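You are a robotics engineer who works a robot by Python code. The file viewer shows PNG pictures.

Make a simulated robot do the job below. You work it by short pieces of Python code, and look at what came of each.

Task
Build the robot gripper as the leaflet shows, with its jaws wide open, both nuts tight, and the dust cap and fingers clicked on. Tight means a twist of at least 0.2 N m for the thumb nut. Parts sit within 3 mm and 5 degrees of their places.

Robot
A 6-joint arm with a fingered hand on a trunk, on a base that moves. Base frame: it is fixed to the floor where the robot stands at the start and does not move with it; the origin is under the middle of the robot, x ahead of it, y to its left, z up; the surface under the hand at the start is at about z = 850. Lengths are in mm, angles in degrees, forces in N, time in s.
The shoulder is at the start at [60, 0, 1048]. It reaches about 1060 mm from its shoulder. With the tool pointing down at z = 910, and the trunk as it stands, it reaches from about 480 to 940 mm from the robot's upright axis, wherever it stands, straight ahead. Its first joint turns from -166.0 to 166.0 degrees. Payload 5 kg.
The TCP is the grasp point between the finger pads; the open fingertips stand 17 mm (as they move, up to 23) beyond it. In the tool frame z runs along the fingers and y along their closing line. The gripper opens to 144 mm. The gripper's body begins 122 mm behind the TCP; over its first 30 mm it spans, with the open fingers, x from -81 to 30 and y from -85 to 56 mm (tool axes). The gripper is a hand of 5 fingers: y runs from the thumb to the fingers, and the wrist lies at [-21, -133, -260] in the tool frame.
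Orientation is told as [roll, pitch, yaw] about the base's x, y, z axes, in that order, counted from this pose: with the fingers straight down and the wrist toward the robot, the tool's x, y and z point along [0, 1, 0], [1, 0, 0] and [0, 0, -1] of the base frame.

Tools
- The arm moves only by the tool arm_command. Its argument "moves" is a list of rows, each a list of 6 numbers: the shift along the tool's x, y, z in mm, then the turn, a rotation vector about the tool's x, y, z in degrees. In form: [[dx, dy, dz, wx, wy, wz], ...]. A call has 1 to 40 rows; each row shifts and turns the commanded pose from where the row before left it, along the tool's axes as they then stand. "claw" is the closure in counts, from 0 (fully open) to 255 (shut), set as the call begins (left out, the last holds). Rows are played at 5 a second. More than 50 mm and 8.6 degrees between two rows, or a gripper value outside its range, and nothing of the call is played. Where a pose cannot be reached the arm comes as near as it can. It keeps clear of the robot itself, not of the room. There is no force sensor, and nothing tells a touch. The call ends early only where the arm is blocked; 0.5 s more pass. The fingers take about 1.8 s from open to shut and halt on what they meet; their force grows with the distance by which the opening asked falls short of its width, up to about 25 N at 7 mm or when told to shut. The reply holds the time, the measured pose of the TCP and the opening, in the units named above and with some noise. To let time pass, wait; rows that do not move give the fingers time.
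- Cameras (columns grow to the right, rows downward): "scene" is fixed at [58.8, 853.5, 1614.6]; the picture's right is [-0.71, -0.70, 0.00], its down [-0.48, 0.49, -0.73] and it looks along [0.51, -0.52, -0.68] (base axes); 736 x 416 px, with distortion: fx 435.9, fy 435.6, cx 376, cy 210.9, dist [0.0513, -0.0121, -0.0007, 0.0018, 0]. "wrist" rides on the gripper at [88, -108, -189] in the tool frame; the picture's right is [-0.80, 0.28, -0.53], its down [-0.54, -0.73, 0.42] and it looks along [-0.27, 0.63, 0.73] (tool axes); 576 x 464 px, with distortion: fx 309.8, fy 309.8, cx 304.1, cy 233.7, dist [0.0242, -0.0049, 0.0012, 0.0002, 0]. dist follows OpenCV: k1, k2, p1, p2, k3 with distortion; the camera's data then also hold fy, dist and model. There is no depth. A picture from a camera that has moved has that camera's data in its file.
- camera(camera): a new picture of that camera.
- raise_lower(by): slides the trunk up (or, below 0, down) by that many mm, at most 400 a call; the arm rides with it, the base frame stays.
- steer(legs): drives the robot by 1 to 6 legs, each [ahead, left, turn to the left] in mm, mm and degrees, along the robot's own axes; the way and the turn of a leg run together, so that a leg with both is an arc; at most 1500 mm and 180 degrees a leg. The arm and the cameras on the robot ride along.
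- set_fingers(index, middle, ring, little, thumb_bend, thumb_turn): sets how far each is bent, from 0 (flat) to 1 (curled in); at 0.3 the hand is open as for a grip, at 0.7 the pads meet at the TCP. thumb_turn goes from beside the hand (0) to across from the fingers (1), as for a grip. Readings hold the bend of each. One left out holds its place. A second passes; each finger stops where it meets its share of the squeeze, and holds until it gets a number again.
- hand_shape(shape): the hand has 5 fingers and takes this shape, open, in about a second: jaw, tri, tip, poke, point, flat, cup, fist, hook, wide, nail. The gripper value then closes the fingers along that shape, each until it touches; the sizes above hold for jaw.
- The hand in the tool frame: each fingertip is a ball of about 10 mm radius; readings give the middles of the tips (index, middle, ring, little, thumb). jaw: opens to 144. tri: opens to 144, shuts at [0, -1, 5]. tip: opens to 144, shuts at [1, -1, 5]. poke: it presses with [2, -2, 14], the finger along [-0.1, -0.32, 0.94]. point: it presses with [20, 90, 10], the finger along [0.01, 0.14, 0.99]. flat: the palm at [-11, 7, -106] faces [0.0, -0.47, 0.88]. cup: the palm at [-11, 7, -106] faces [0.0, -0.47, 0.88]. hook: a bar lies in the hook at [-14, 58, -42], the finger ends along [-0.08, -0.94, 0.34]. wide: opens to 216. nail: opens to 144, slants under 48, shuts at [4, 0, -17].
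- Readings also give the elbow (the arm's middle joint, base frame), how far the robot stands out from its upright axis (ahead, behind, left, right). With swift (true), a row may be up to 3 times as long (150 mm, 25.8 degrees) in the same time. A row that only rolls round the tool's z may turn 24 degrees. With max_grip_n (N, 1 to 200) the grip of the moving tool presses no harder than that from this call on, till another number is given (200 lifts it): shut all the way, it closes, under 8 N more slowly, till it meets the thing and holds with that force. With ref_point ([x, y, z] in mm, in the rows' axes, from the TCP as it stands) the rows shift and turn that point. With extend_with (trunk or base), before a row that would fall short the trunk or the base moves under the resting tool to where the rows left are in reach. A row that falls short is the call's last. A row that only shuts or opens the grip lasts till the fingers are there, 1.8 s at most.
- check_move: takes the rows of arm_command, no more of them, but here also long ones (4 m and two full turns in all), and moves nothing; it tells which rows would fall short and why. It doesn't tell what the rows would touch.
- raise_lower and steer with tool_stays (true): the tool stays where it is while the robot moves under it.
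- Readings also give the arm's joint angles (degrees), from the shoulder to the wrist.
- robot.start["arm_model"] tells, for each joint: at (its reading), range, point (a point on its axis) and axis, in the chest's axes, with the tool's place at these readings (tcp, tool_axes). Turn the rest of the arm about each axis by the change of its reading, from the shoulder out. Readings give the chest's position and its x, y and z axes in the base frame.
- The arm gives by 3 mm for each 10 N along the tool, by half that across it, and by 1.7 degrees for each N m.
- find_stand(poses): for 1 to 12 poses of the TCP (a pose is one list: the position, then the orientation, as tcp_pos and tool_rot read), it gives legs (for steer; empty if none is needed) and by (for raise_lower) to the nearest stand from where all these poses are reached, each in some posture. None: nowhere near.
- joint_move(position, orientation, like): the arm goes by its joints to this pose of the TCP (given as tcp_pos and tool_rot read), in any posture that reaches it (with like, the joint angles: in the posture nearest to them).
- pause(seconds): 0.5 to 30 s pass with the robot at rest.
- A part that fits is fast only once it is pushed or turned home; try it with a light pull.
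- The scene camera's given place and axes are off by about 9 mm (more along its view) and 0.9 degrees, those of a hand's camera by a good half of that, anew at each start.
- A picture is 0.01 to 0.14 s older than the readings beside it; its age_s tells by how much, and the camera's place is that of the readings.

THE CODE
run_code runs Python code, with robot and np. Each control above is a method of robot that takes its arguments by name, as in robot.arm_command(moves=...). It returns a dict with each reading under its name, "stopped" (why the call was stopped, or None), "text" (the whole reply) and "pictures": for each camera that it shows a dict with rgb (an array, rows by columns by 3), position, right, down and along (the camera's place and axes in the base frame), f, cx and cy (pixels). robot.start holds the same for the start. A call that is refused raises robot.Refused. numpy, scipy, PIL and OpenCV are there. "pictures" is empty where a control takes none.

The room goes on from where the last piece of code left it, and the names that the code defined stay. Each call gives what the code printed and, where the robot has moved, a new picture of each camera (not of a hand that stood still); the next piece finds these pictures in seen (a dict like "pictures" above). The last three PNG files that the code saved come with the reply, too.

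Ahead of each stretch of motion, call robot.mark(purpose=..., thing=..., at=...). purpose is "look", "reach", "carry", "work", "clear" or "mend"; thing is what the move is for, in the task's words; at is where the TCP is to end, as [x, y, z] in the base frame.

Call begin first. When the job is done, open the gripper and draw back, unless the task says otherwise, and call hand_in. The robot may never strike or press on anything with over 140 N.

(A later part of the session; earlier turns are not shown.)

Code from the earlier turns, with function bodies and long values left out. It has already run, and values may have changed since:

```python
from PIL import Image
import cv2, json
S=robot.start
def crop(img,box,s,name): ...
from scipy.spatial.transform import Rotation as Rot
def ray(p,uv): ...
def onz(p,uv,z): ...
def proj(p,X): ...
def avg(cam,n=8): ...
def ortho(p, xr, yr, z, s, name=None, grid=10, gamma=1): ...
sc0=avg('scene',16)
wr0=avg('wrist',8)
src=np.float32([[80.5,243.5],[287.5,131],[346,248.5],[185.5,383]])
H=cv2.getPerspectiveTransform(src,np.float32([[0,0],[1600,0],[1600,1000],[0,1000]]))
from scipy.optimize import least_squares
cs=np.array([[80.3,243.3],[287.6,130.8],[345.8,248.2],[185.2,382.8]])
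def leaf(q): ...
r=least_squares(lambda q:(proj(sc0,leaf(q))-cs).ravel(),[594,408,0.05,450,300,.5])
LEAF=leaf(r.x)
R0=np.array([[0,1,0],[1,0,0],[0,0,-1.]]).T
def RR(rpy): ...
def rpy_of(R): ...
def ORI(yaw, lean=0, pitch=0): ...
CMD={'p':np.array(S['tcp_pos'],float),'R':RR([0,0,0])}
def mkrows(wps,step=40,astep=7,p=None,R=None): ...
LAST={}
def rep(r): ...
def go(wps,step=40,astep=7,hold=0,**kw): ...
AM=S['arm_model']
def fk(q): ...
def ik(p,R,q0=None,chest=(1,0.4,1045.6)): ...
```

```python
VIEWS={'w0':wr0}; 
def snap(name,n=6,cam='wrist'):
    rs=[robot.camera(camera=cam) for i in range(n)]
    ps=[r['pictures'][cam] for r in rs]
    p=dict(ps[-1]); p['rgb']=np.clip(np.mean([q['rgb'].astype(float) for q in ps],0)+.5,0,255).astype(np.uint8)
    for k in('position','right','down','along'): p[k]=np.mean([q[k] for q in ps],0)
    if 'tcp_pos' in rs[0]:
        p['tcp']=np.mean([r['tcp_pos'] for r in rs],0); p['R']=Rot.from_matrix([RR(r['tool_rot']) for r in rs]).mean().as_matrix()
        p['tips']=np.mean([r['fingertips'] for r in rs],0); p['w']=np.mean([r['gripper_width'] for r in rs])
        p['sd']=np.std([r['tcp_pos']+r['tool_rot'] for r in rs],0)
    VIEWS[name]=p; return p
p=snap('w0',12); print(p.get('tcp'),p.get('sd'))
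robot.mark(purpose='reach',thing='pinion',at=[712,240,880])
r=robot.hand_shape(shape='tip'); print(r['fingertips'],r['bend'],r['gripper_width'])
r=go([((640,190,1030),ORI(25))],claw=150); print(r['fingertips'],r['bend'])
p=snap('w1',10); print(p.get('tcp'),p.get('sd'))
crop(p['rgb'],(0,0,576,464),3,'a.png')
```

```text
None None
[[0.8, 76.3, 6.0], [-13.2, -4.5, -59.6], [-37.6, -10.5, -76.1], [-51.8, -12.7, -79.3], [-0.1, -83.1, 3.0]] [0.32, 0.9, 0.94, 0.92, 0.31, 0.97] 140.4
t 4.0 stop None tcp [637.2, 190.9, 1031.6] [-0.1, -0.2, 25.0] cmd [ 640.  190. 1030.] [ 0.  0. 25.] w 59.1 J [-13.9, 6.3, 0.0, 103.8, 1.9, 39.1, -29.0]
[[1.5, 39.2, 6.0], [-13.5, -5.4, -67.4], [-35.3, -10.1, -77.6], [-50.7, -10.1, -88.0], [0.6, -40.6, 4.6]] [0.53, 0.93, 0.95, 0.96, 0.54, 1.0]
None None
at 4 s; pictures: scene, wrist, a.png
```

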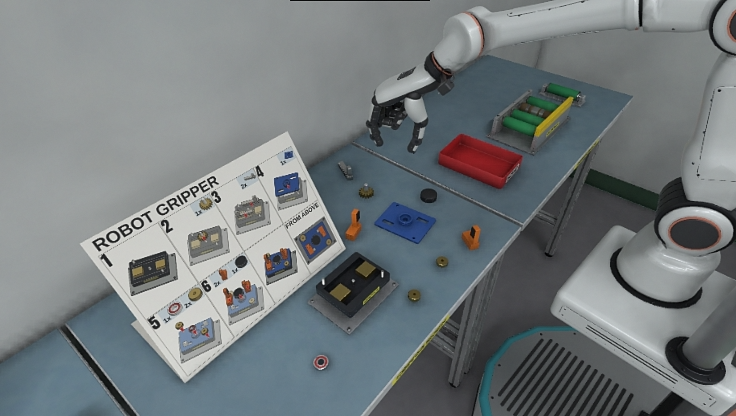

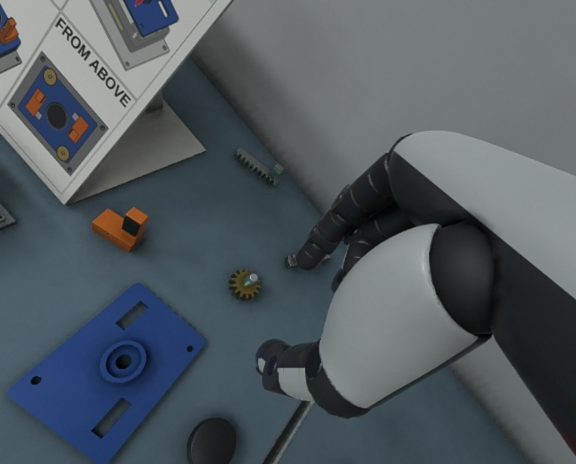

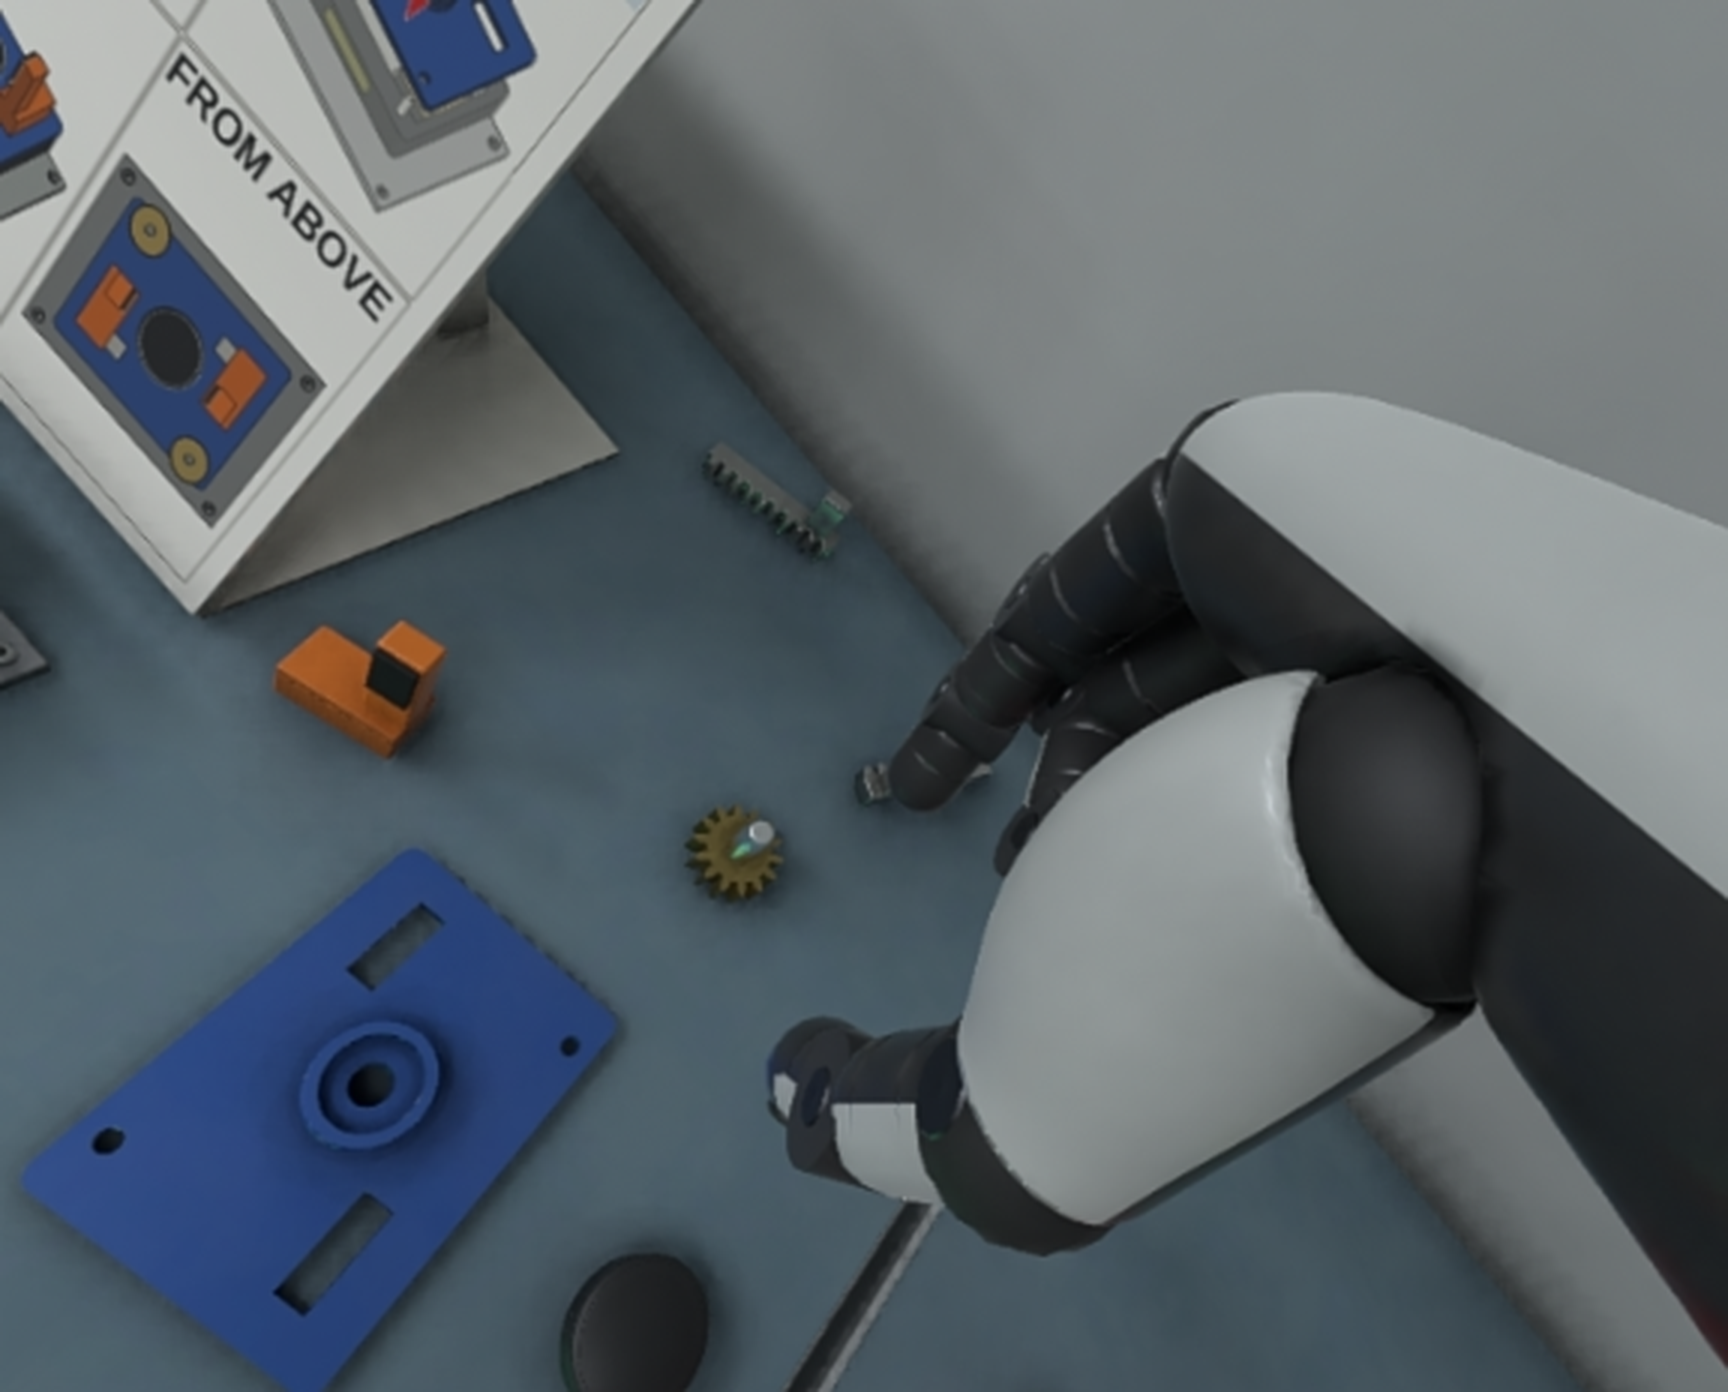

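```python
r=robot.camera(camera='wrist'); print({k:v for k,v in r.items() if k!='pictures'})
def camR(p): return np.array([p['right'],p['down'],p['along']]).T
for rr in (S,LAST['r']):
    p=rr['pictures']['wrist']; R=RR(rr['tool_rot']); print(R.T@(p['position']-rr['tcp_pos']),(R.T@camR(p)).T.round(4).tolist())
print([robot.camera(camera='wrist')['pictures']['wrist']['position'] for i in range(5)], LAST['r']['pictures']['wrist']['position'])
print(LAST['r']['text'])
```

```text
{'stopped': None, 'text': 'taken', 'taken': ''}
[  86.8687784 -106.5       -189.8519037] [[-0.7978, 0.2843, -0.5316], [-0.5415, -0.7258, 0.4244], [-0.2652, 0.6264, 0.733]]
Traceback (most recent call last):
  File "code6", line 5, in <module>
    p=rr['pictures']['wrist']; R=RR(rr['tool_rot']); print(R.T@(p['position']-rr['tcp_pos']),(R.T@camR(p)).T.round(4).tolist())
      ~~~~~~~~~~~~~~^^^^^^^^^
KeyError: 'wrist'
at 4 s; pictures: none, as the robot has not moved
```

```python
print(LAST['r']['text'])
ps=[robot.camera(camera='wrist')['pictures']['wrist'] for i in range(6)]
for p in ps: print(p['position'],p['right'],p['along'],p['age_s'])
print(seen['wrist']['position'] if 'wrist' in seen else None, VIEWS['w1']['position'])
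print(S['pictures']['wrist']['position'],wr0['position'],VIEWS['w0']['position'])
print(robot.check_move(moves=[[0,0,0,0,0,0]]))
```

```text
time: 4.0
tcp_pos: [637.2, 190.9, 1031.6]
tool_rot: [-0.1, -0.2, 25.0]
gripper_width: 59.1
shape: tip
bend: [0.53, 0.93, 0.95, 0.96, 0.54, 1.0]
fingertips: [[1.5, 39.2, 6.0], [-13.5, -5.4, -67.4], [-35.3, -10.1, -77.6], [-50.7, -10.1, -88.0], [0.6, -40.6, 4.6]]
joint angles: [-13.9, 6.3, 0.0, 103.8, 1.9, 39.1, -29.0]
elbow: [134.7, 21.1, 1396.4]
joints allow a turn about the tool's z of: [140.0, -100.0]
trunk travel left (down, up): [-457.0, 133.0]
robot x, y, heading: [-0.5, 0.1, -0.0]
stands out: [707.0, 319.0, 319.0, 319.0]
chest position: [0.6, 1.0, 1046.9]
chest axes: [[1.0, 0.0001, -0.0009], [-0.0001, 1.0, -0.0008], [0.0009, 0.0008, 1.0]]
[ 502.5  224.7 1217.1] [ 0.5922 -0.6017  0.5359] [ 0.683  0.022 -0.73 ] 0.032
[ 502.5  224.7 1217.1] [ 0.5922 -0.6017  0.5359] [ 0.683  0.022 -0.73 ] 0.032
[ 502.5  224.7 1217.1] [ 0.5922 -0.6017  0.5359] [ 0.683  0.022 -0.73 ] 0.032
[ 502.5  224.7 1217.1] [ 0.5922 -0.6017  0.5359] [ 0.683  0.022 -0.73 ] 0.032
[ 502.5  224.7 1217.1] [ 0.5922 -0.6017  0.5359] [ 0.683  0.022 -0.73 ] 0.032
[ 502.5  224.7 1217.1] [ 0.5922 -0.6017  0.5359] [ 0.683  0.022 -0.73 ] 0.032
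[ 502.5  224.7 1217.1] [ 502.5  224.7 1217.1]
[ 408.   -14.8 1360.5] [ 408.   -14.8 1360.5] [ 408.   -14.8 1360.5]
{'stopped': None, 'text': 'every row is in reach\nfingertips at the last pose, as now bent (base frame): [[675.0, 208.0, 1026.0], [641.0, 176.0, 1099.0], [646.0, 154.0, 1110.0], [651.0, 139.0, 1120.0], [603.0, 173.0, 1028.0]]', 'every row is in reach': '', 'fingertips at the last pose, as now bent (base frame)': [[675.0, 208.0, 1026.0], [641.0, 176.0, 1099.0], [646.0, 154.0, 1110.0], [651.0, 139.0, 1120.0], [603.0, 173.0, 1028.0]], 'pictures': {}}
at 4 s; pictures: scene, wrist
```

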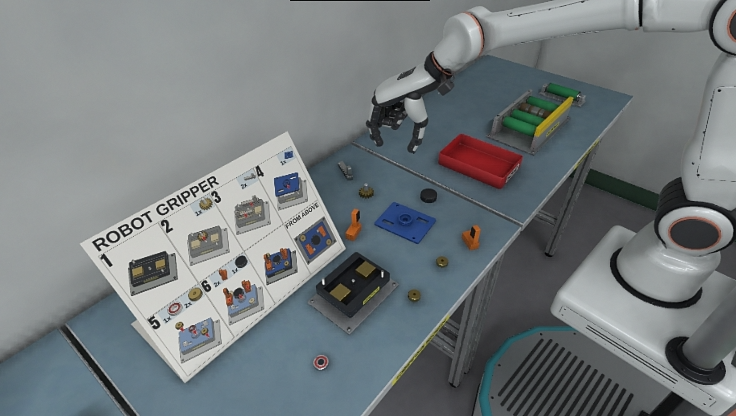

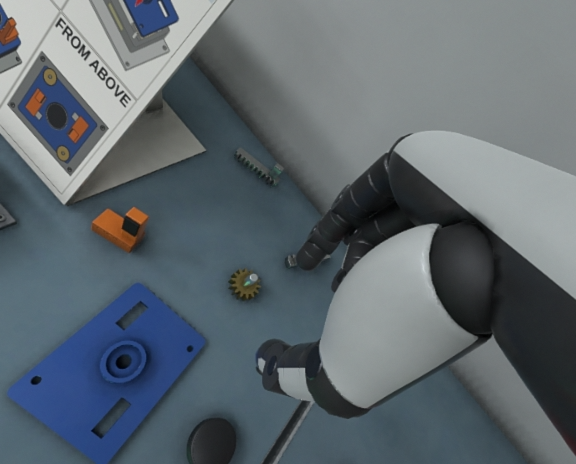

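```python
MR=R0.T@camR(VIEWS['w0']); U,_,Vt=np.linalg.svd(MR); MR=U@Vt; MP=np.array([88,-108,-189.])
def tool_of(p):
    R=camR(p)@MR.T; U,_,Vt=np.linalg.svd(R); R=U@Vt
    return p['position']-R@MP,R
def now():
    p=robot.camera(camera='wrist')['pictures']['wrist']; t,R=tool_of(p); return t,R
t,R=tool_of(VIEWS['w1']); print(t,rpy_of(R))
for i in range(3):
    r=robot.pause(seconds=0.5); t,R=now(); print(r['time'],r['tcp_pos'],r['tool_rot'],t.round(2),rpy_of(R).round(2),r['chest position'],r['joint angles'],r['fingertips'][0],r['fingertips'][4])
```

```text
[ 638.24169341  190.28795528 1028.63513895] [-0.15253079 -0.15887573 24.97254816]
4.5 [637.7, 191.0, 1031.8] [-0.1, -0.2, 25.0] [ 638.61  190.44 1028.85] [-0.14 -0.12 24.96] [0.7, 1.0, 1046.9] [-13.9, 6.4, 0.0, 103.7, 1.9, 39.2, -29.0] [1.5, 39.2, 6.0] [0.6, -40.6, 4.6]
5.0 [637.6, 191.0, 1031.8] [-0.1, -0.2, 25.0] [ 638.61  190.44 1028.85] [-0.14 -0.12 24.96] [0.7, 1.0, 1046.9] [-13.9, 6.4, 0.0, 103.7, 1.9, 39.2, -29.0] [1.5, 39.2, 6.0] [0.6, -40.6, 4.6]
5.5 [637.6, 191.0, 1031.8] [-0.1, -0.2, 25.0] [ 638.62  190.45 1028.85] [-0.14 -0.12 24.96] [0.7, 1.0, 1046.9] [-13.9, 6.4, 0.0, 103.7, 1.9, 39.2, -29.0] [1.5, 39.2, 6.0] [0.6, -40.6, 4.6]
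at 5 s; pictures: scene, wrist
```

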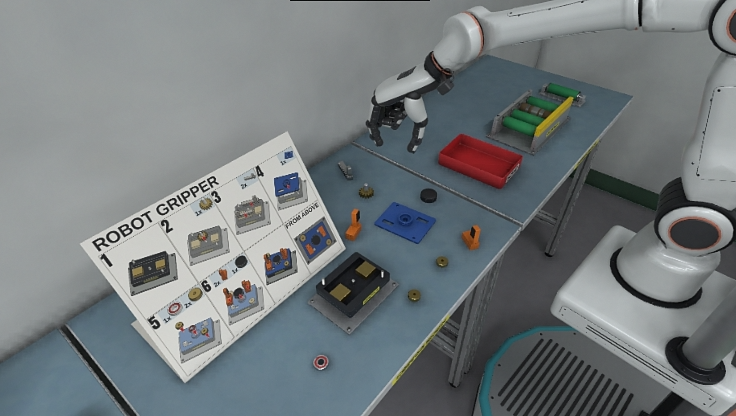

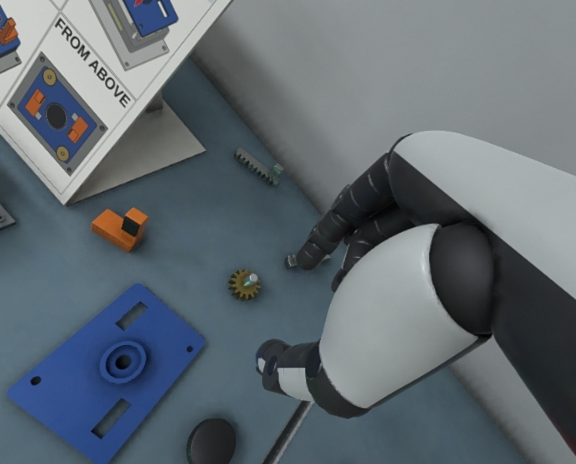

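```python
def zoom(p,c,h,s,name=None,gamma=1,pts=None,lines=None,tick=5):
    # crop round pixel c, half size h, with pixel-index ticks
    hx,hy=(h,h) if np.isscalar(h) else h
    x0,y0=int(c[0]-hx),int(c[1]-hy); W,H=2*hx,2*hy
    M=np.array([[s,0,-s*x0],[0,s,-s*y0]],float)
    src=p['rgb'].astype(np.float32)
    if gamma!=1: src=255*(src/255.)**gamma
    im=np.clip(cv2.warpAffine(src,M,(W*s,H*s),flags=cv2.INTER_CUBIC),0,255).astype(np.uint8)
    for x in range(int(np.ceil(x0/tick))*tick,x0+W,tick):
        cv2.line(im,((x-x0)*s,0),((x-x0)*s,6),(255,255,0),1)
        if x%(2*tick)==0: cv2.putText(im,str(x),((x-x0)*s-12,18),0,.4,(255,255,0),1)
    for y in range(int(np.ceil(y0/tick))*tick,y0+H,tick):
        cv2.line(im,(0,(y-y0)*s),(6,(y-y0)*s),(255,255,0),1)
        if y%(2*tick)==0: cv2.putText(im,str(y),(8,(y-y0)*s+4),0,.4,(255,255,0),1)
    if pts is not None:
        for q in np.array(pts).reshape(-1,2): cv2.drawMarker(im,(int(round((q[0]-x0)*s)),int(round((q[1]-y0)*s))),(255,0,255),cv2.MARKER_CROSS,9,1)
    if lines is not None:
        for i,L in enumerate(lines):
            cv2.polylines(im,[np.round((np.array(L).reshape(-1,2)-[x0,y0])*s*16).astype(np.int32)],False,(255,60,60),1,cv2.LINE_AA,4)
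    if name: Image.fromarray(im).save(name)
    return im
def tile(ims,name,cols=None):
    cols=cols or len(ims); H=max(i.shape[0] for i in ims); W=max(i.shape[1] for i in ims)
    out=np.zeros((H*int(np.ceil(len(ims)/cols)),W*cols,3),np.uint8)
    for k,i in enumerate(ims): out[k//cols*H:k//cols*H+i.shape[0],k%cols*W:k%cols*W+i.shape[1]]=i
    Image.fromarray(out).save(name)
def tri(obs):
    A=np.zeros((3,3));b=np.zeros(3)
    for p,uv in obs:
        d=ray(p,uv)[0];M=np.eye(3)-np.outer(d,d);A+=M;b+=M@p['position']
    X=np.linalg.solve(A,b); return X,[ (proj(p,X)-uv).round(2) for p,uv in obs]
VIEWS['s0']=sc0; w0=VIEWS['w0']; w1=snap('w1',10); READ={'w0':S,'w1':r if 'tcp_pos' in r else LAST['r']}
tile([zoom(w0,(58,143),24,12),zoom(w1,(246,284),24,12),zoom(sc0,(366,190),24,12)],'a.png')
```

```text
at 5 s; pictures: a.png
```

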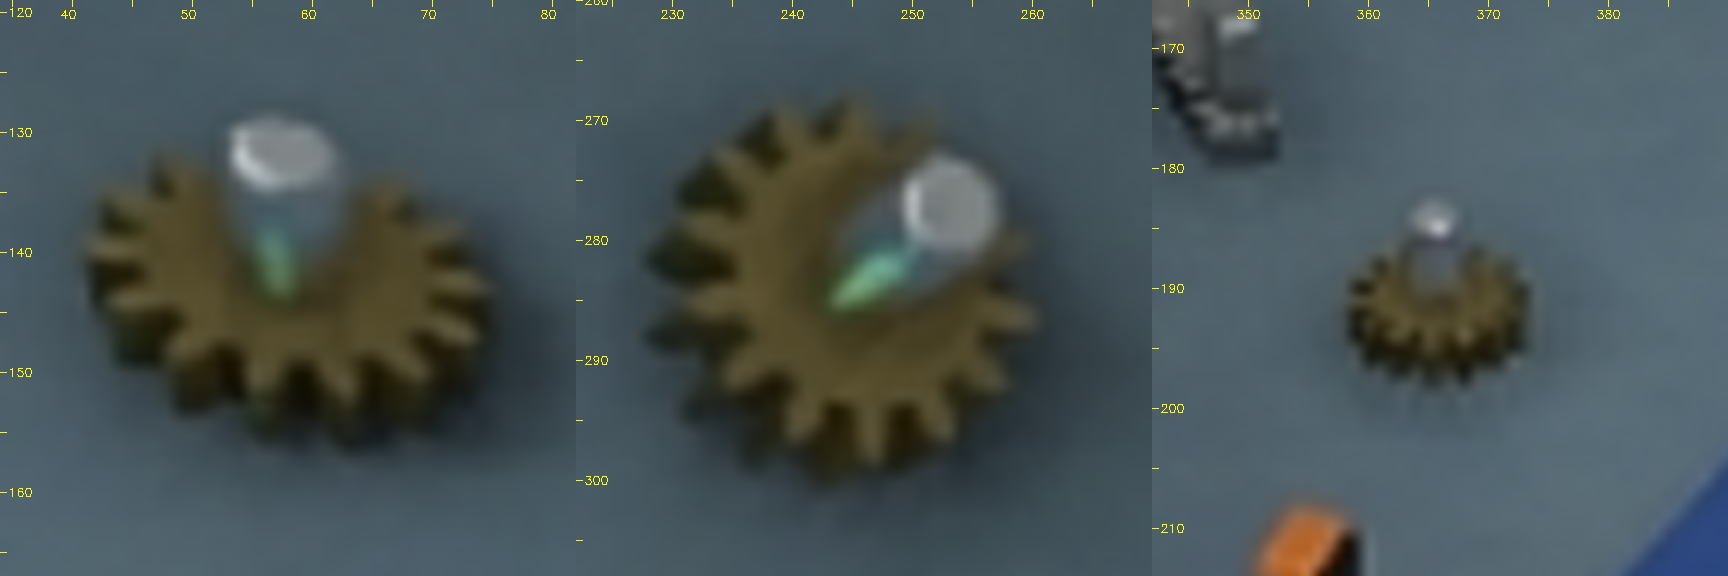

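```python
print(tri([(w0,(57.8,131.8)),(w1,(253.3,277.1))]))
print(tri([(w0,(57.8,131.8)),(w1,(253.3,277.1)),(sc0,(365.5,184.2))]))
print(tri([(w0,(58.2,141.7)),(w1,(245.4,283.2))]))
print(tri([(w0,(58.2,141.7)),(w1,(245.4,283.2)),(sc0,(365.8,190.6))]))
T=onz(w1,[(239.5,269.5),(245.5,268.5),(251.5,270),(259.5,280),(260.5,286.5),(258,292.5),(253,297),(246.7,298.5),(240,297),(234.5,292),(231,285.5),(230.7,278.5),(234,273)],860)
def circ(P):
    P=np.array(P)[:,:2]; A=np.c_[2*P,np.ones(len(P))]; s=np.linalg.lstsq(A,(P**2).sum(1),rcond=None)[0]; return s[:2],np.sqrt(s[2]+s[0]**2+s[1]**2)
c,rad=circ(T); a=np.arctan2(T[:,1]-c[1],T[:,0]-c[0]); print(c,rad,np.degrees(np.angle(np.exp(14j*a).mean())/14),abs(np.exp(14j*a).mean()))
tile([zoom(w1,(55,115),62,8),zoom(w1,(120,228),62,8)],'a.png')
```

```text
(array([695.98565963, 227.92659422, 899.94764003]), [array([-1.17,  1.24]), array([ 1.76, -1.16])])
(array([705.64126396, 233.03313057, 882.01424661]), [array([0.99, 3.62]), array([-1.34, -3.83]), array([ 0.09, -1.22])])
(array([695.20221346, 227.86405949, 878.32532529]), [array([-1.23,  1.21]), array([ 1.78, -1.12])])
(array([704.8046687 , 232.95573278, 859.82882665]), [array([0.85, 3.41]), array([-1.  , -3.83]), array([ 0.16, -1.08])])
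[703.26608638 227.89919844] 20.127732946114655 1.9655909519946198 0.938948198490868
at 5 s; pictures: a.png
```

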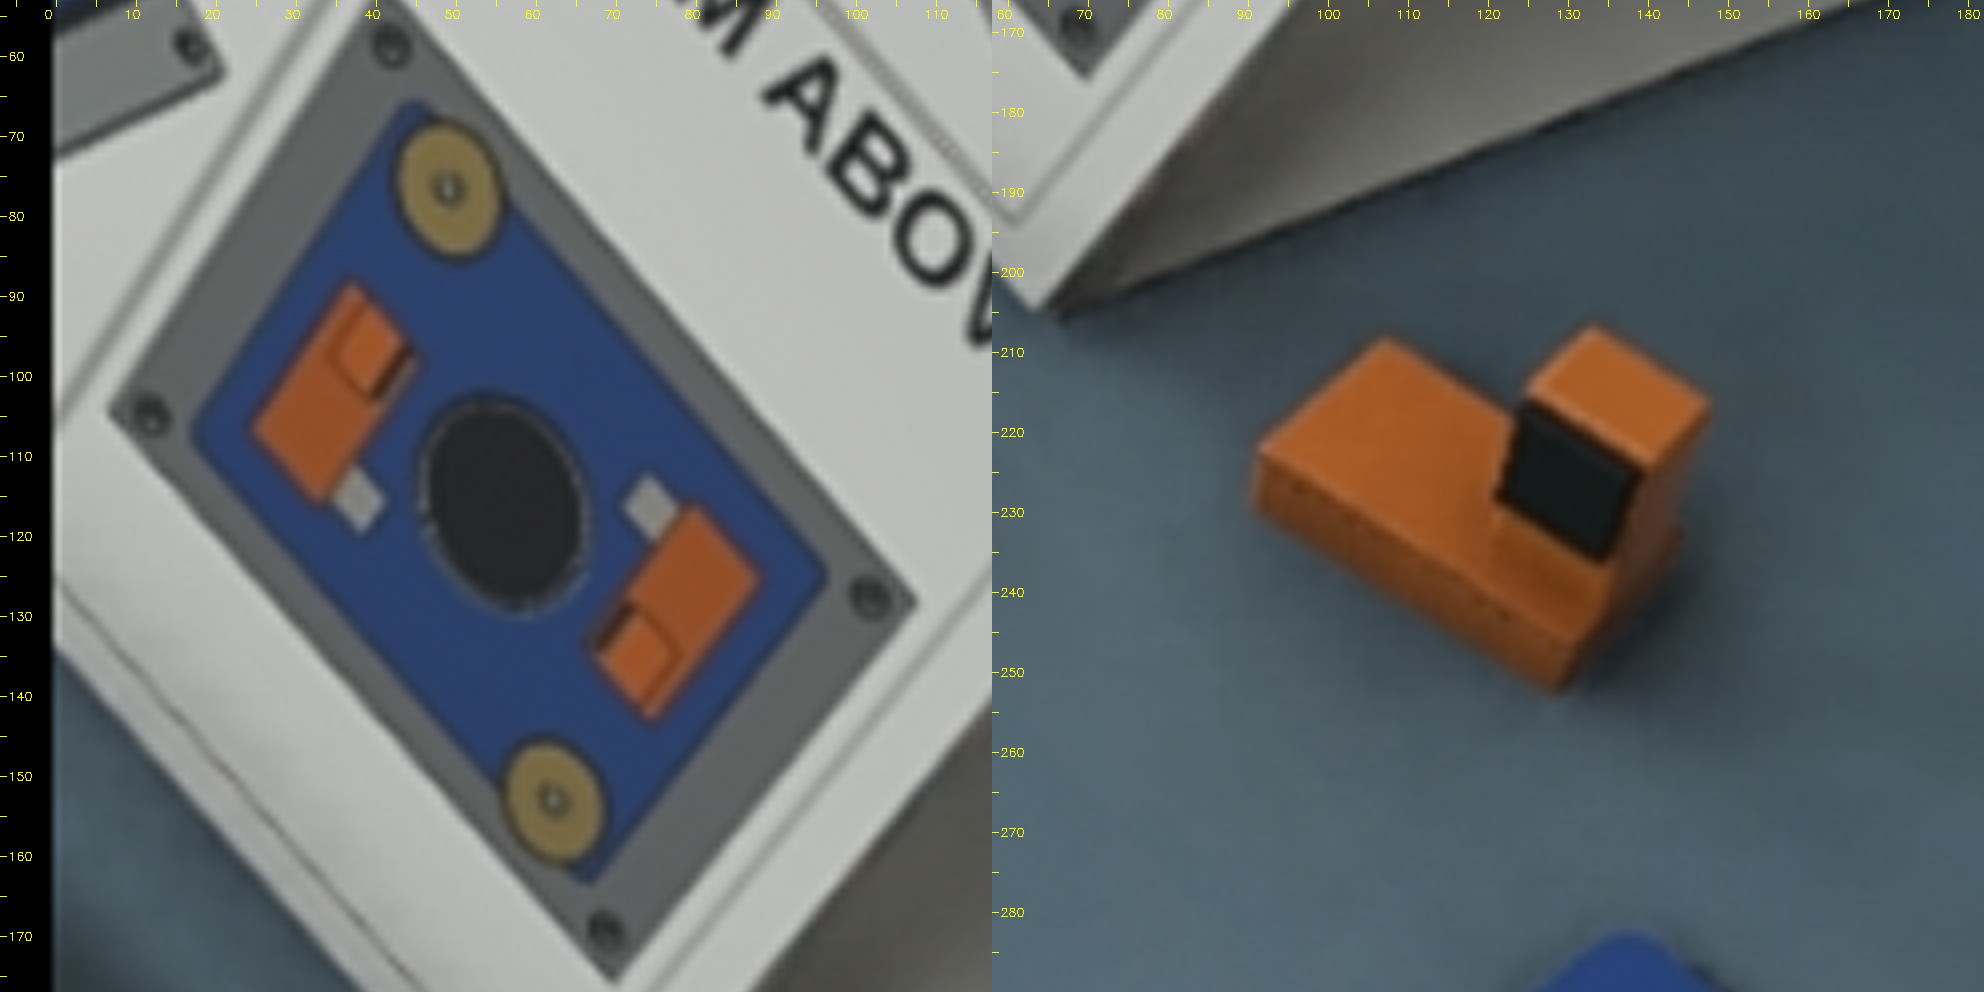

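```python
def stop(name,n=10):
    p=snap(name,n); t,R=tool_of(p); p['t']=t; p['Rt']=R; p['read']=LAST['r']; p['cmd']=(CMD['p'].copy(),CMD['R'].copy())
    print(name,'camTCP',t.round(2),rpy_of(R).round(2),'read-cam',(np.array(LAST['r']['tcp_pos'])-t).round(2),'cam-cmd',(t-CMD['p']).round(2),'tips',LAST['r']['fingertips'][0],LAST['r']['fingertips'][4])
    return p
r=go([((704,232,935),ORI(35))],claw=185,hold=1)
w2=stop('w2'); s2=snap('s2',10,'scene')
crop(w2['rgb'],(0,0,576,464),3,'a.png')
```

```text
t 7.0 stop None tcp [702.3, 233.0, 935.9] [0.0, 0.1, 34.9] cmd [704. 232. 935.] [ 0.  0. 35.] w 41.1 J [-14.2, 24.2, 0.0, 93.6, 16.9, 34.3, -48.2]
w2 camTCP [705.09 231.6  935.84] [-0.    0.09 34.88] read-cam [-2.79  1.4   0.06] cam-cmd [ 1.09 -0.4   0.84] tips [0.0, 28.4, 5.5] [-0.6, -30.9, 4.0]
at 7 s; pictures: scene, wrist, a.png
```

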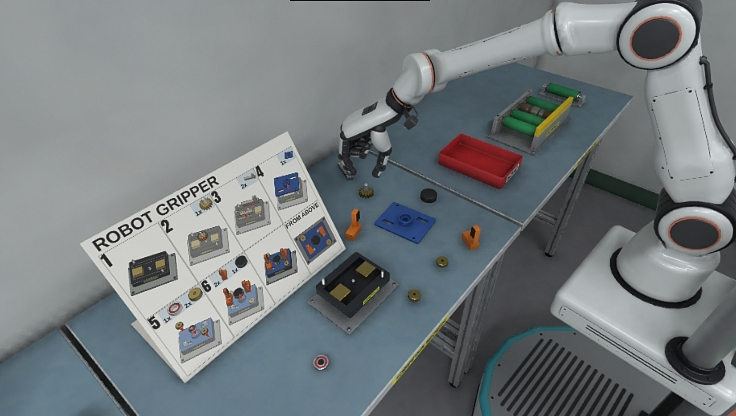

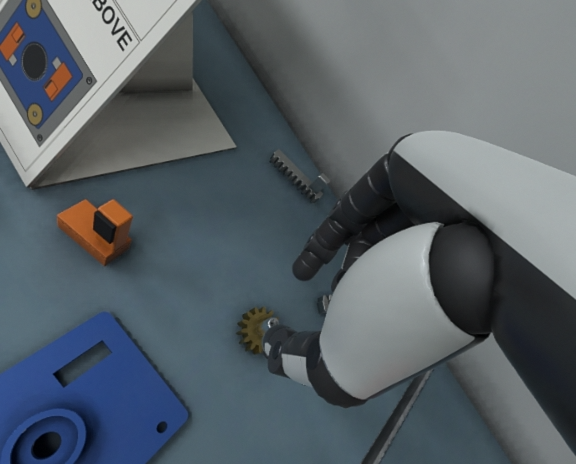

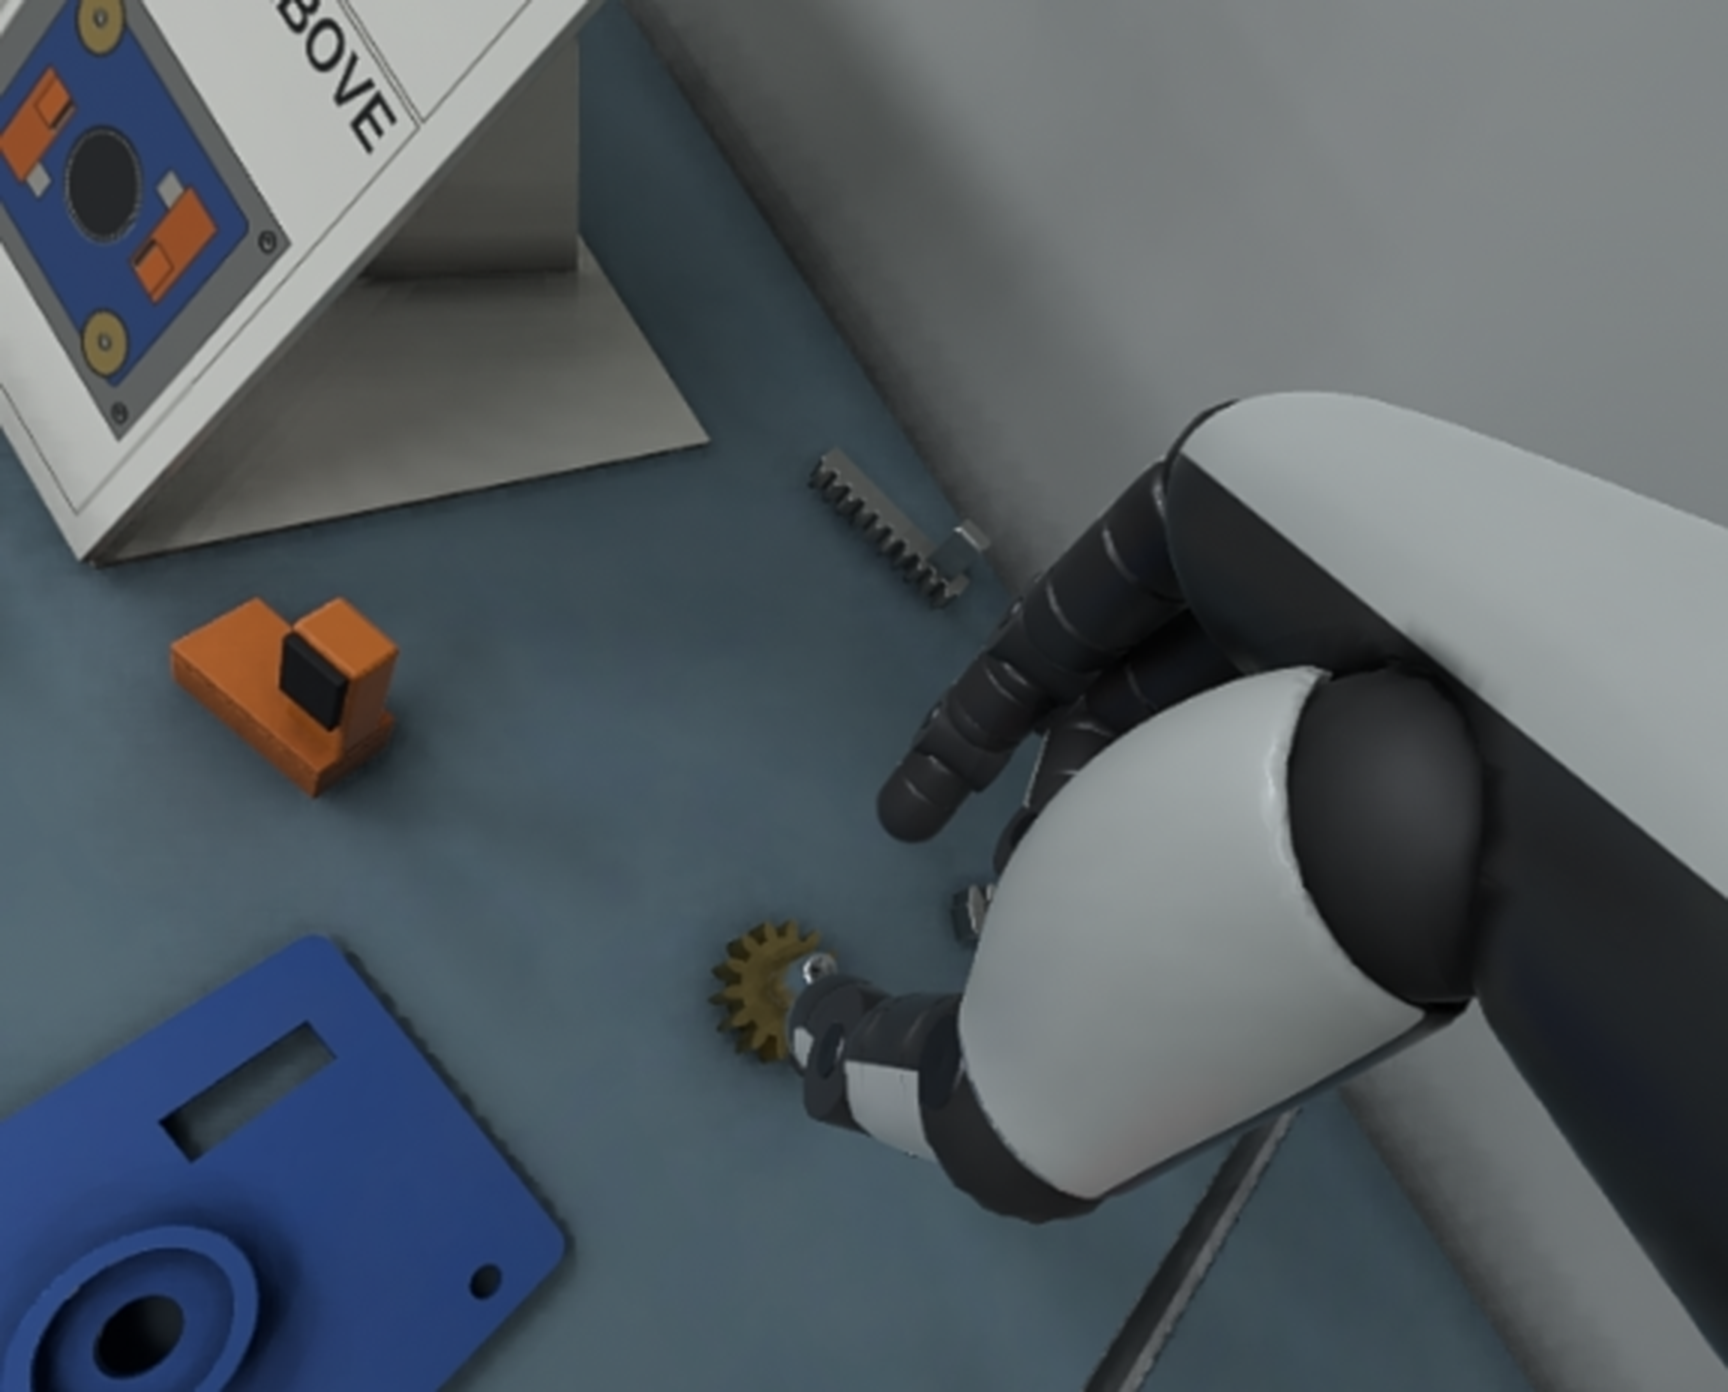

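```python
tile([zoom(w1,(108,372),(108,92),8)],'a.png')
tile([zoom(w2,(98,386),(98,78),9)],'b.png')
tile([zoom(sc0,(405,221),(36,26),20,tick=2)],'c.png')
```

```text
at 7 s; pictures: a.png, b.png, c.png
```

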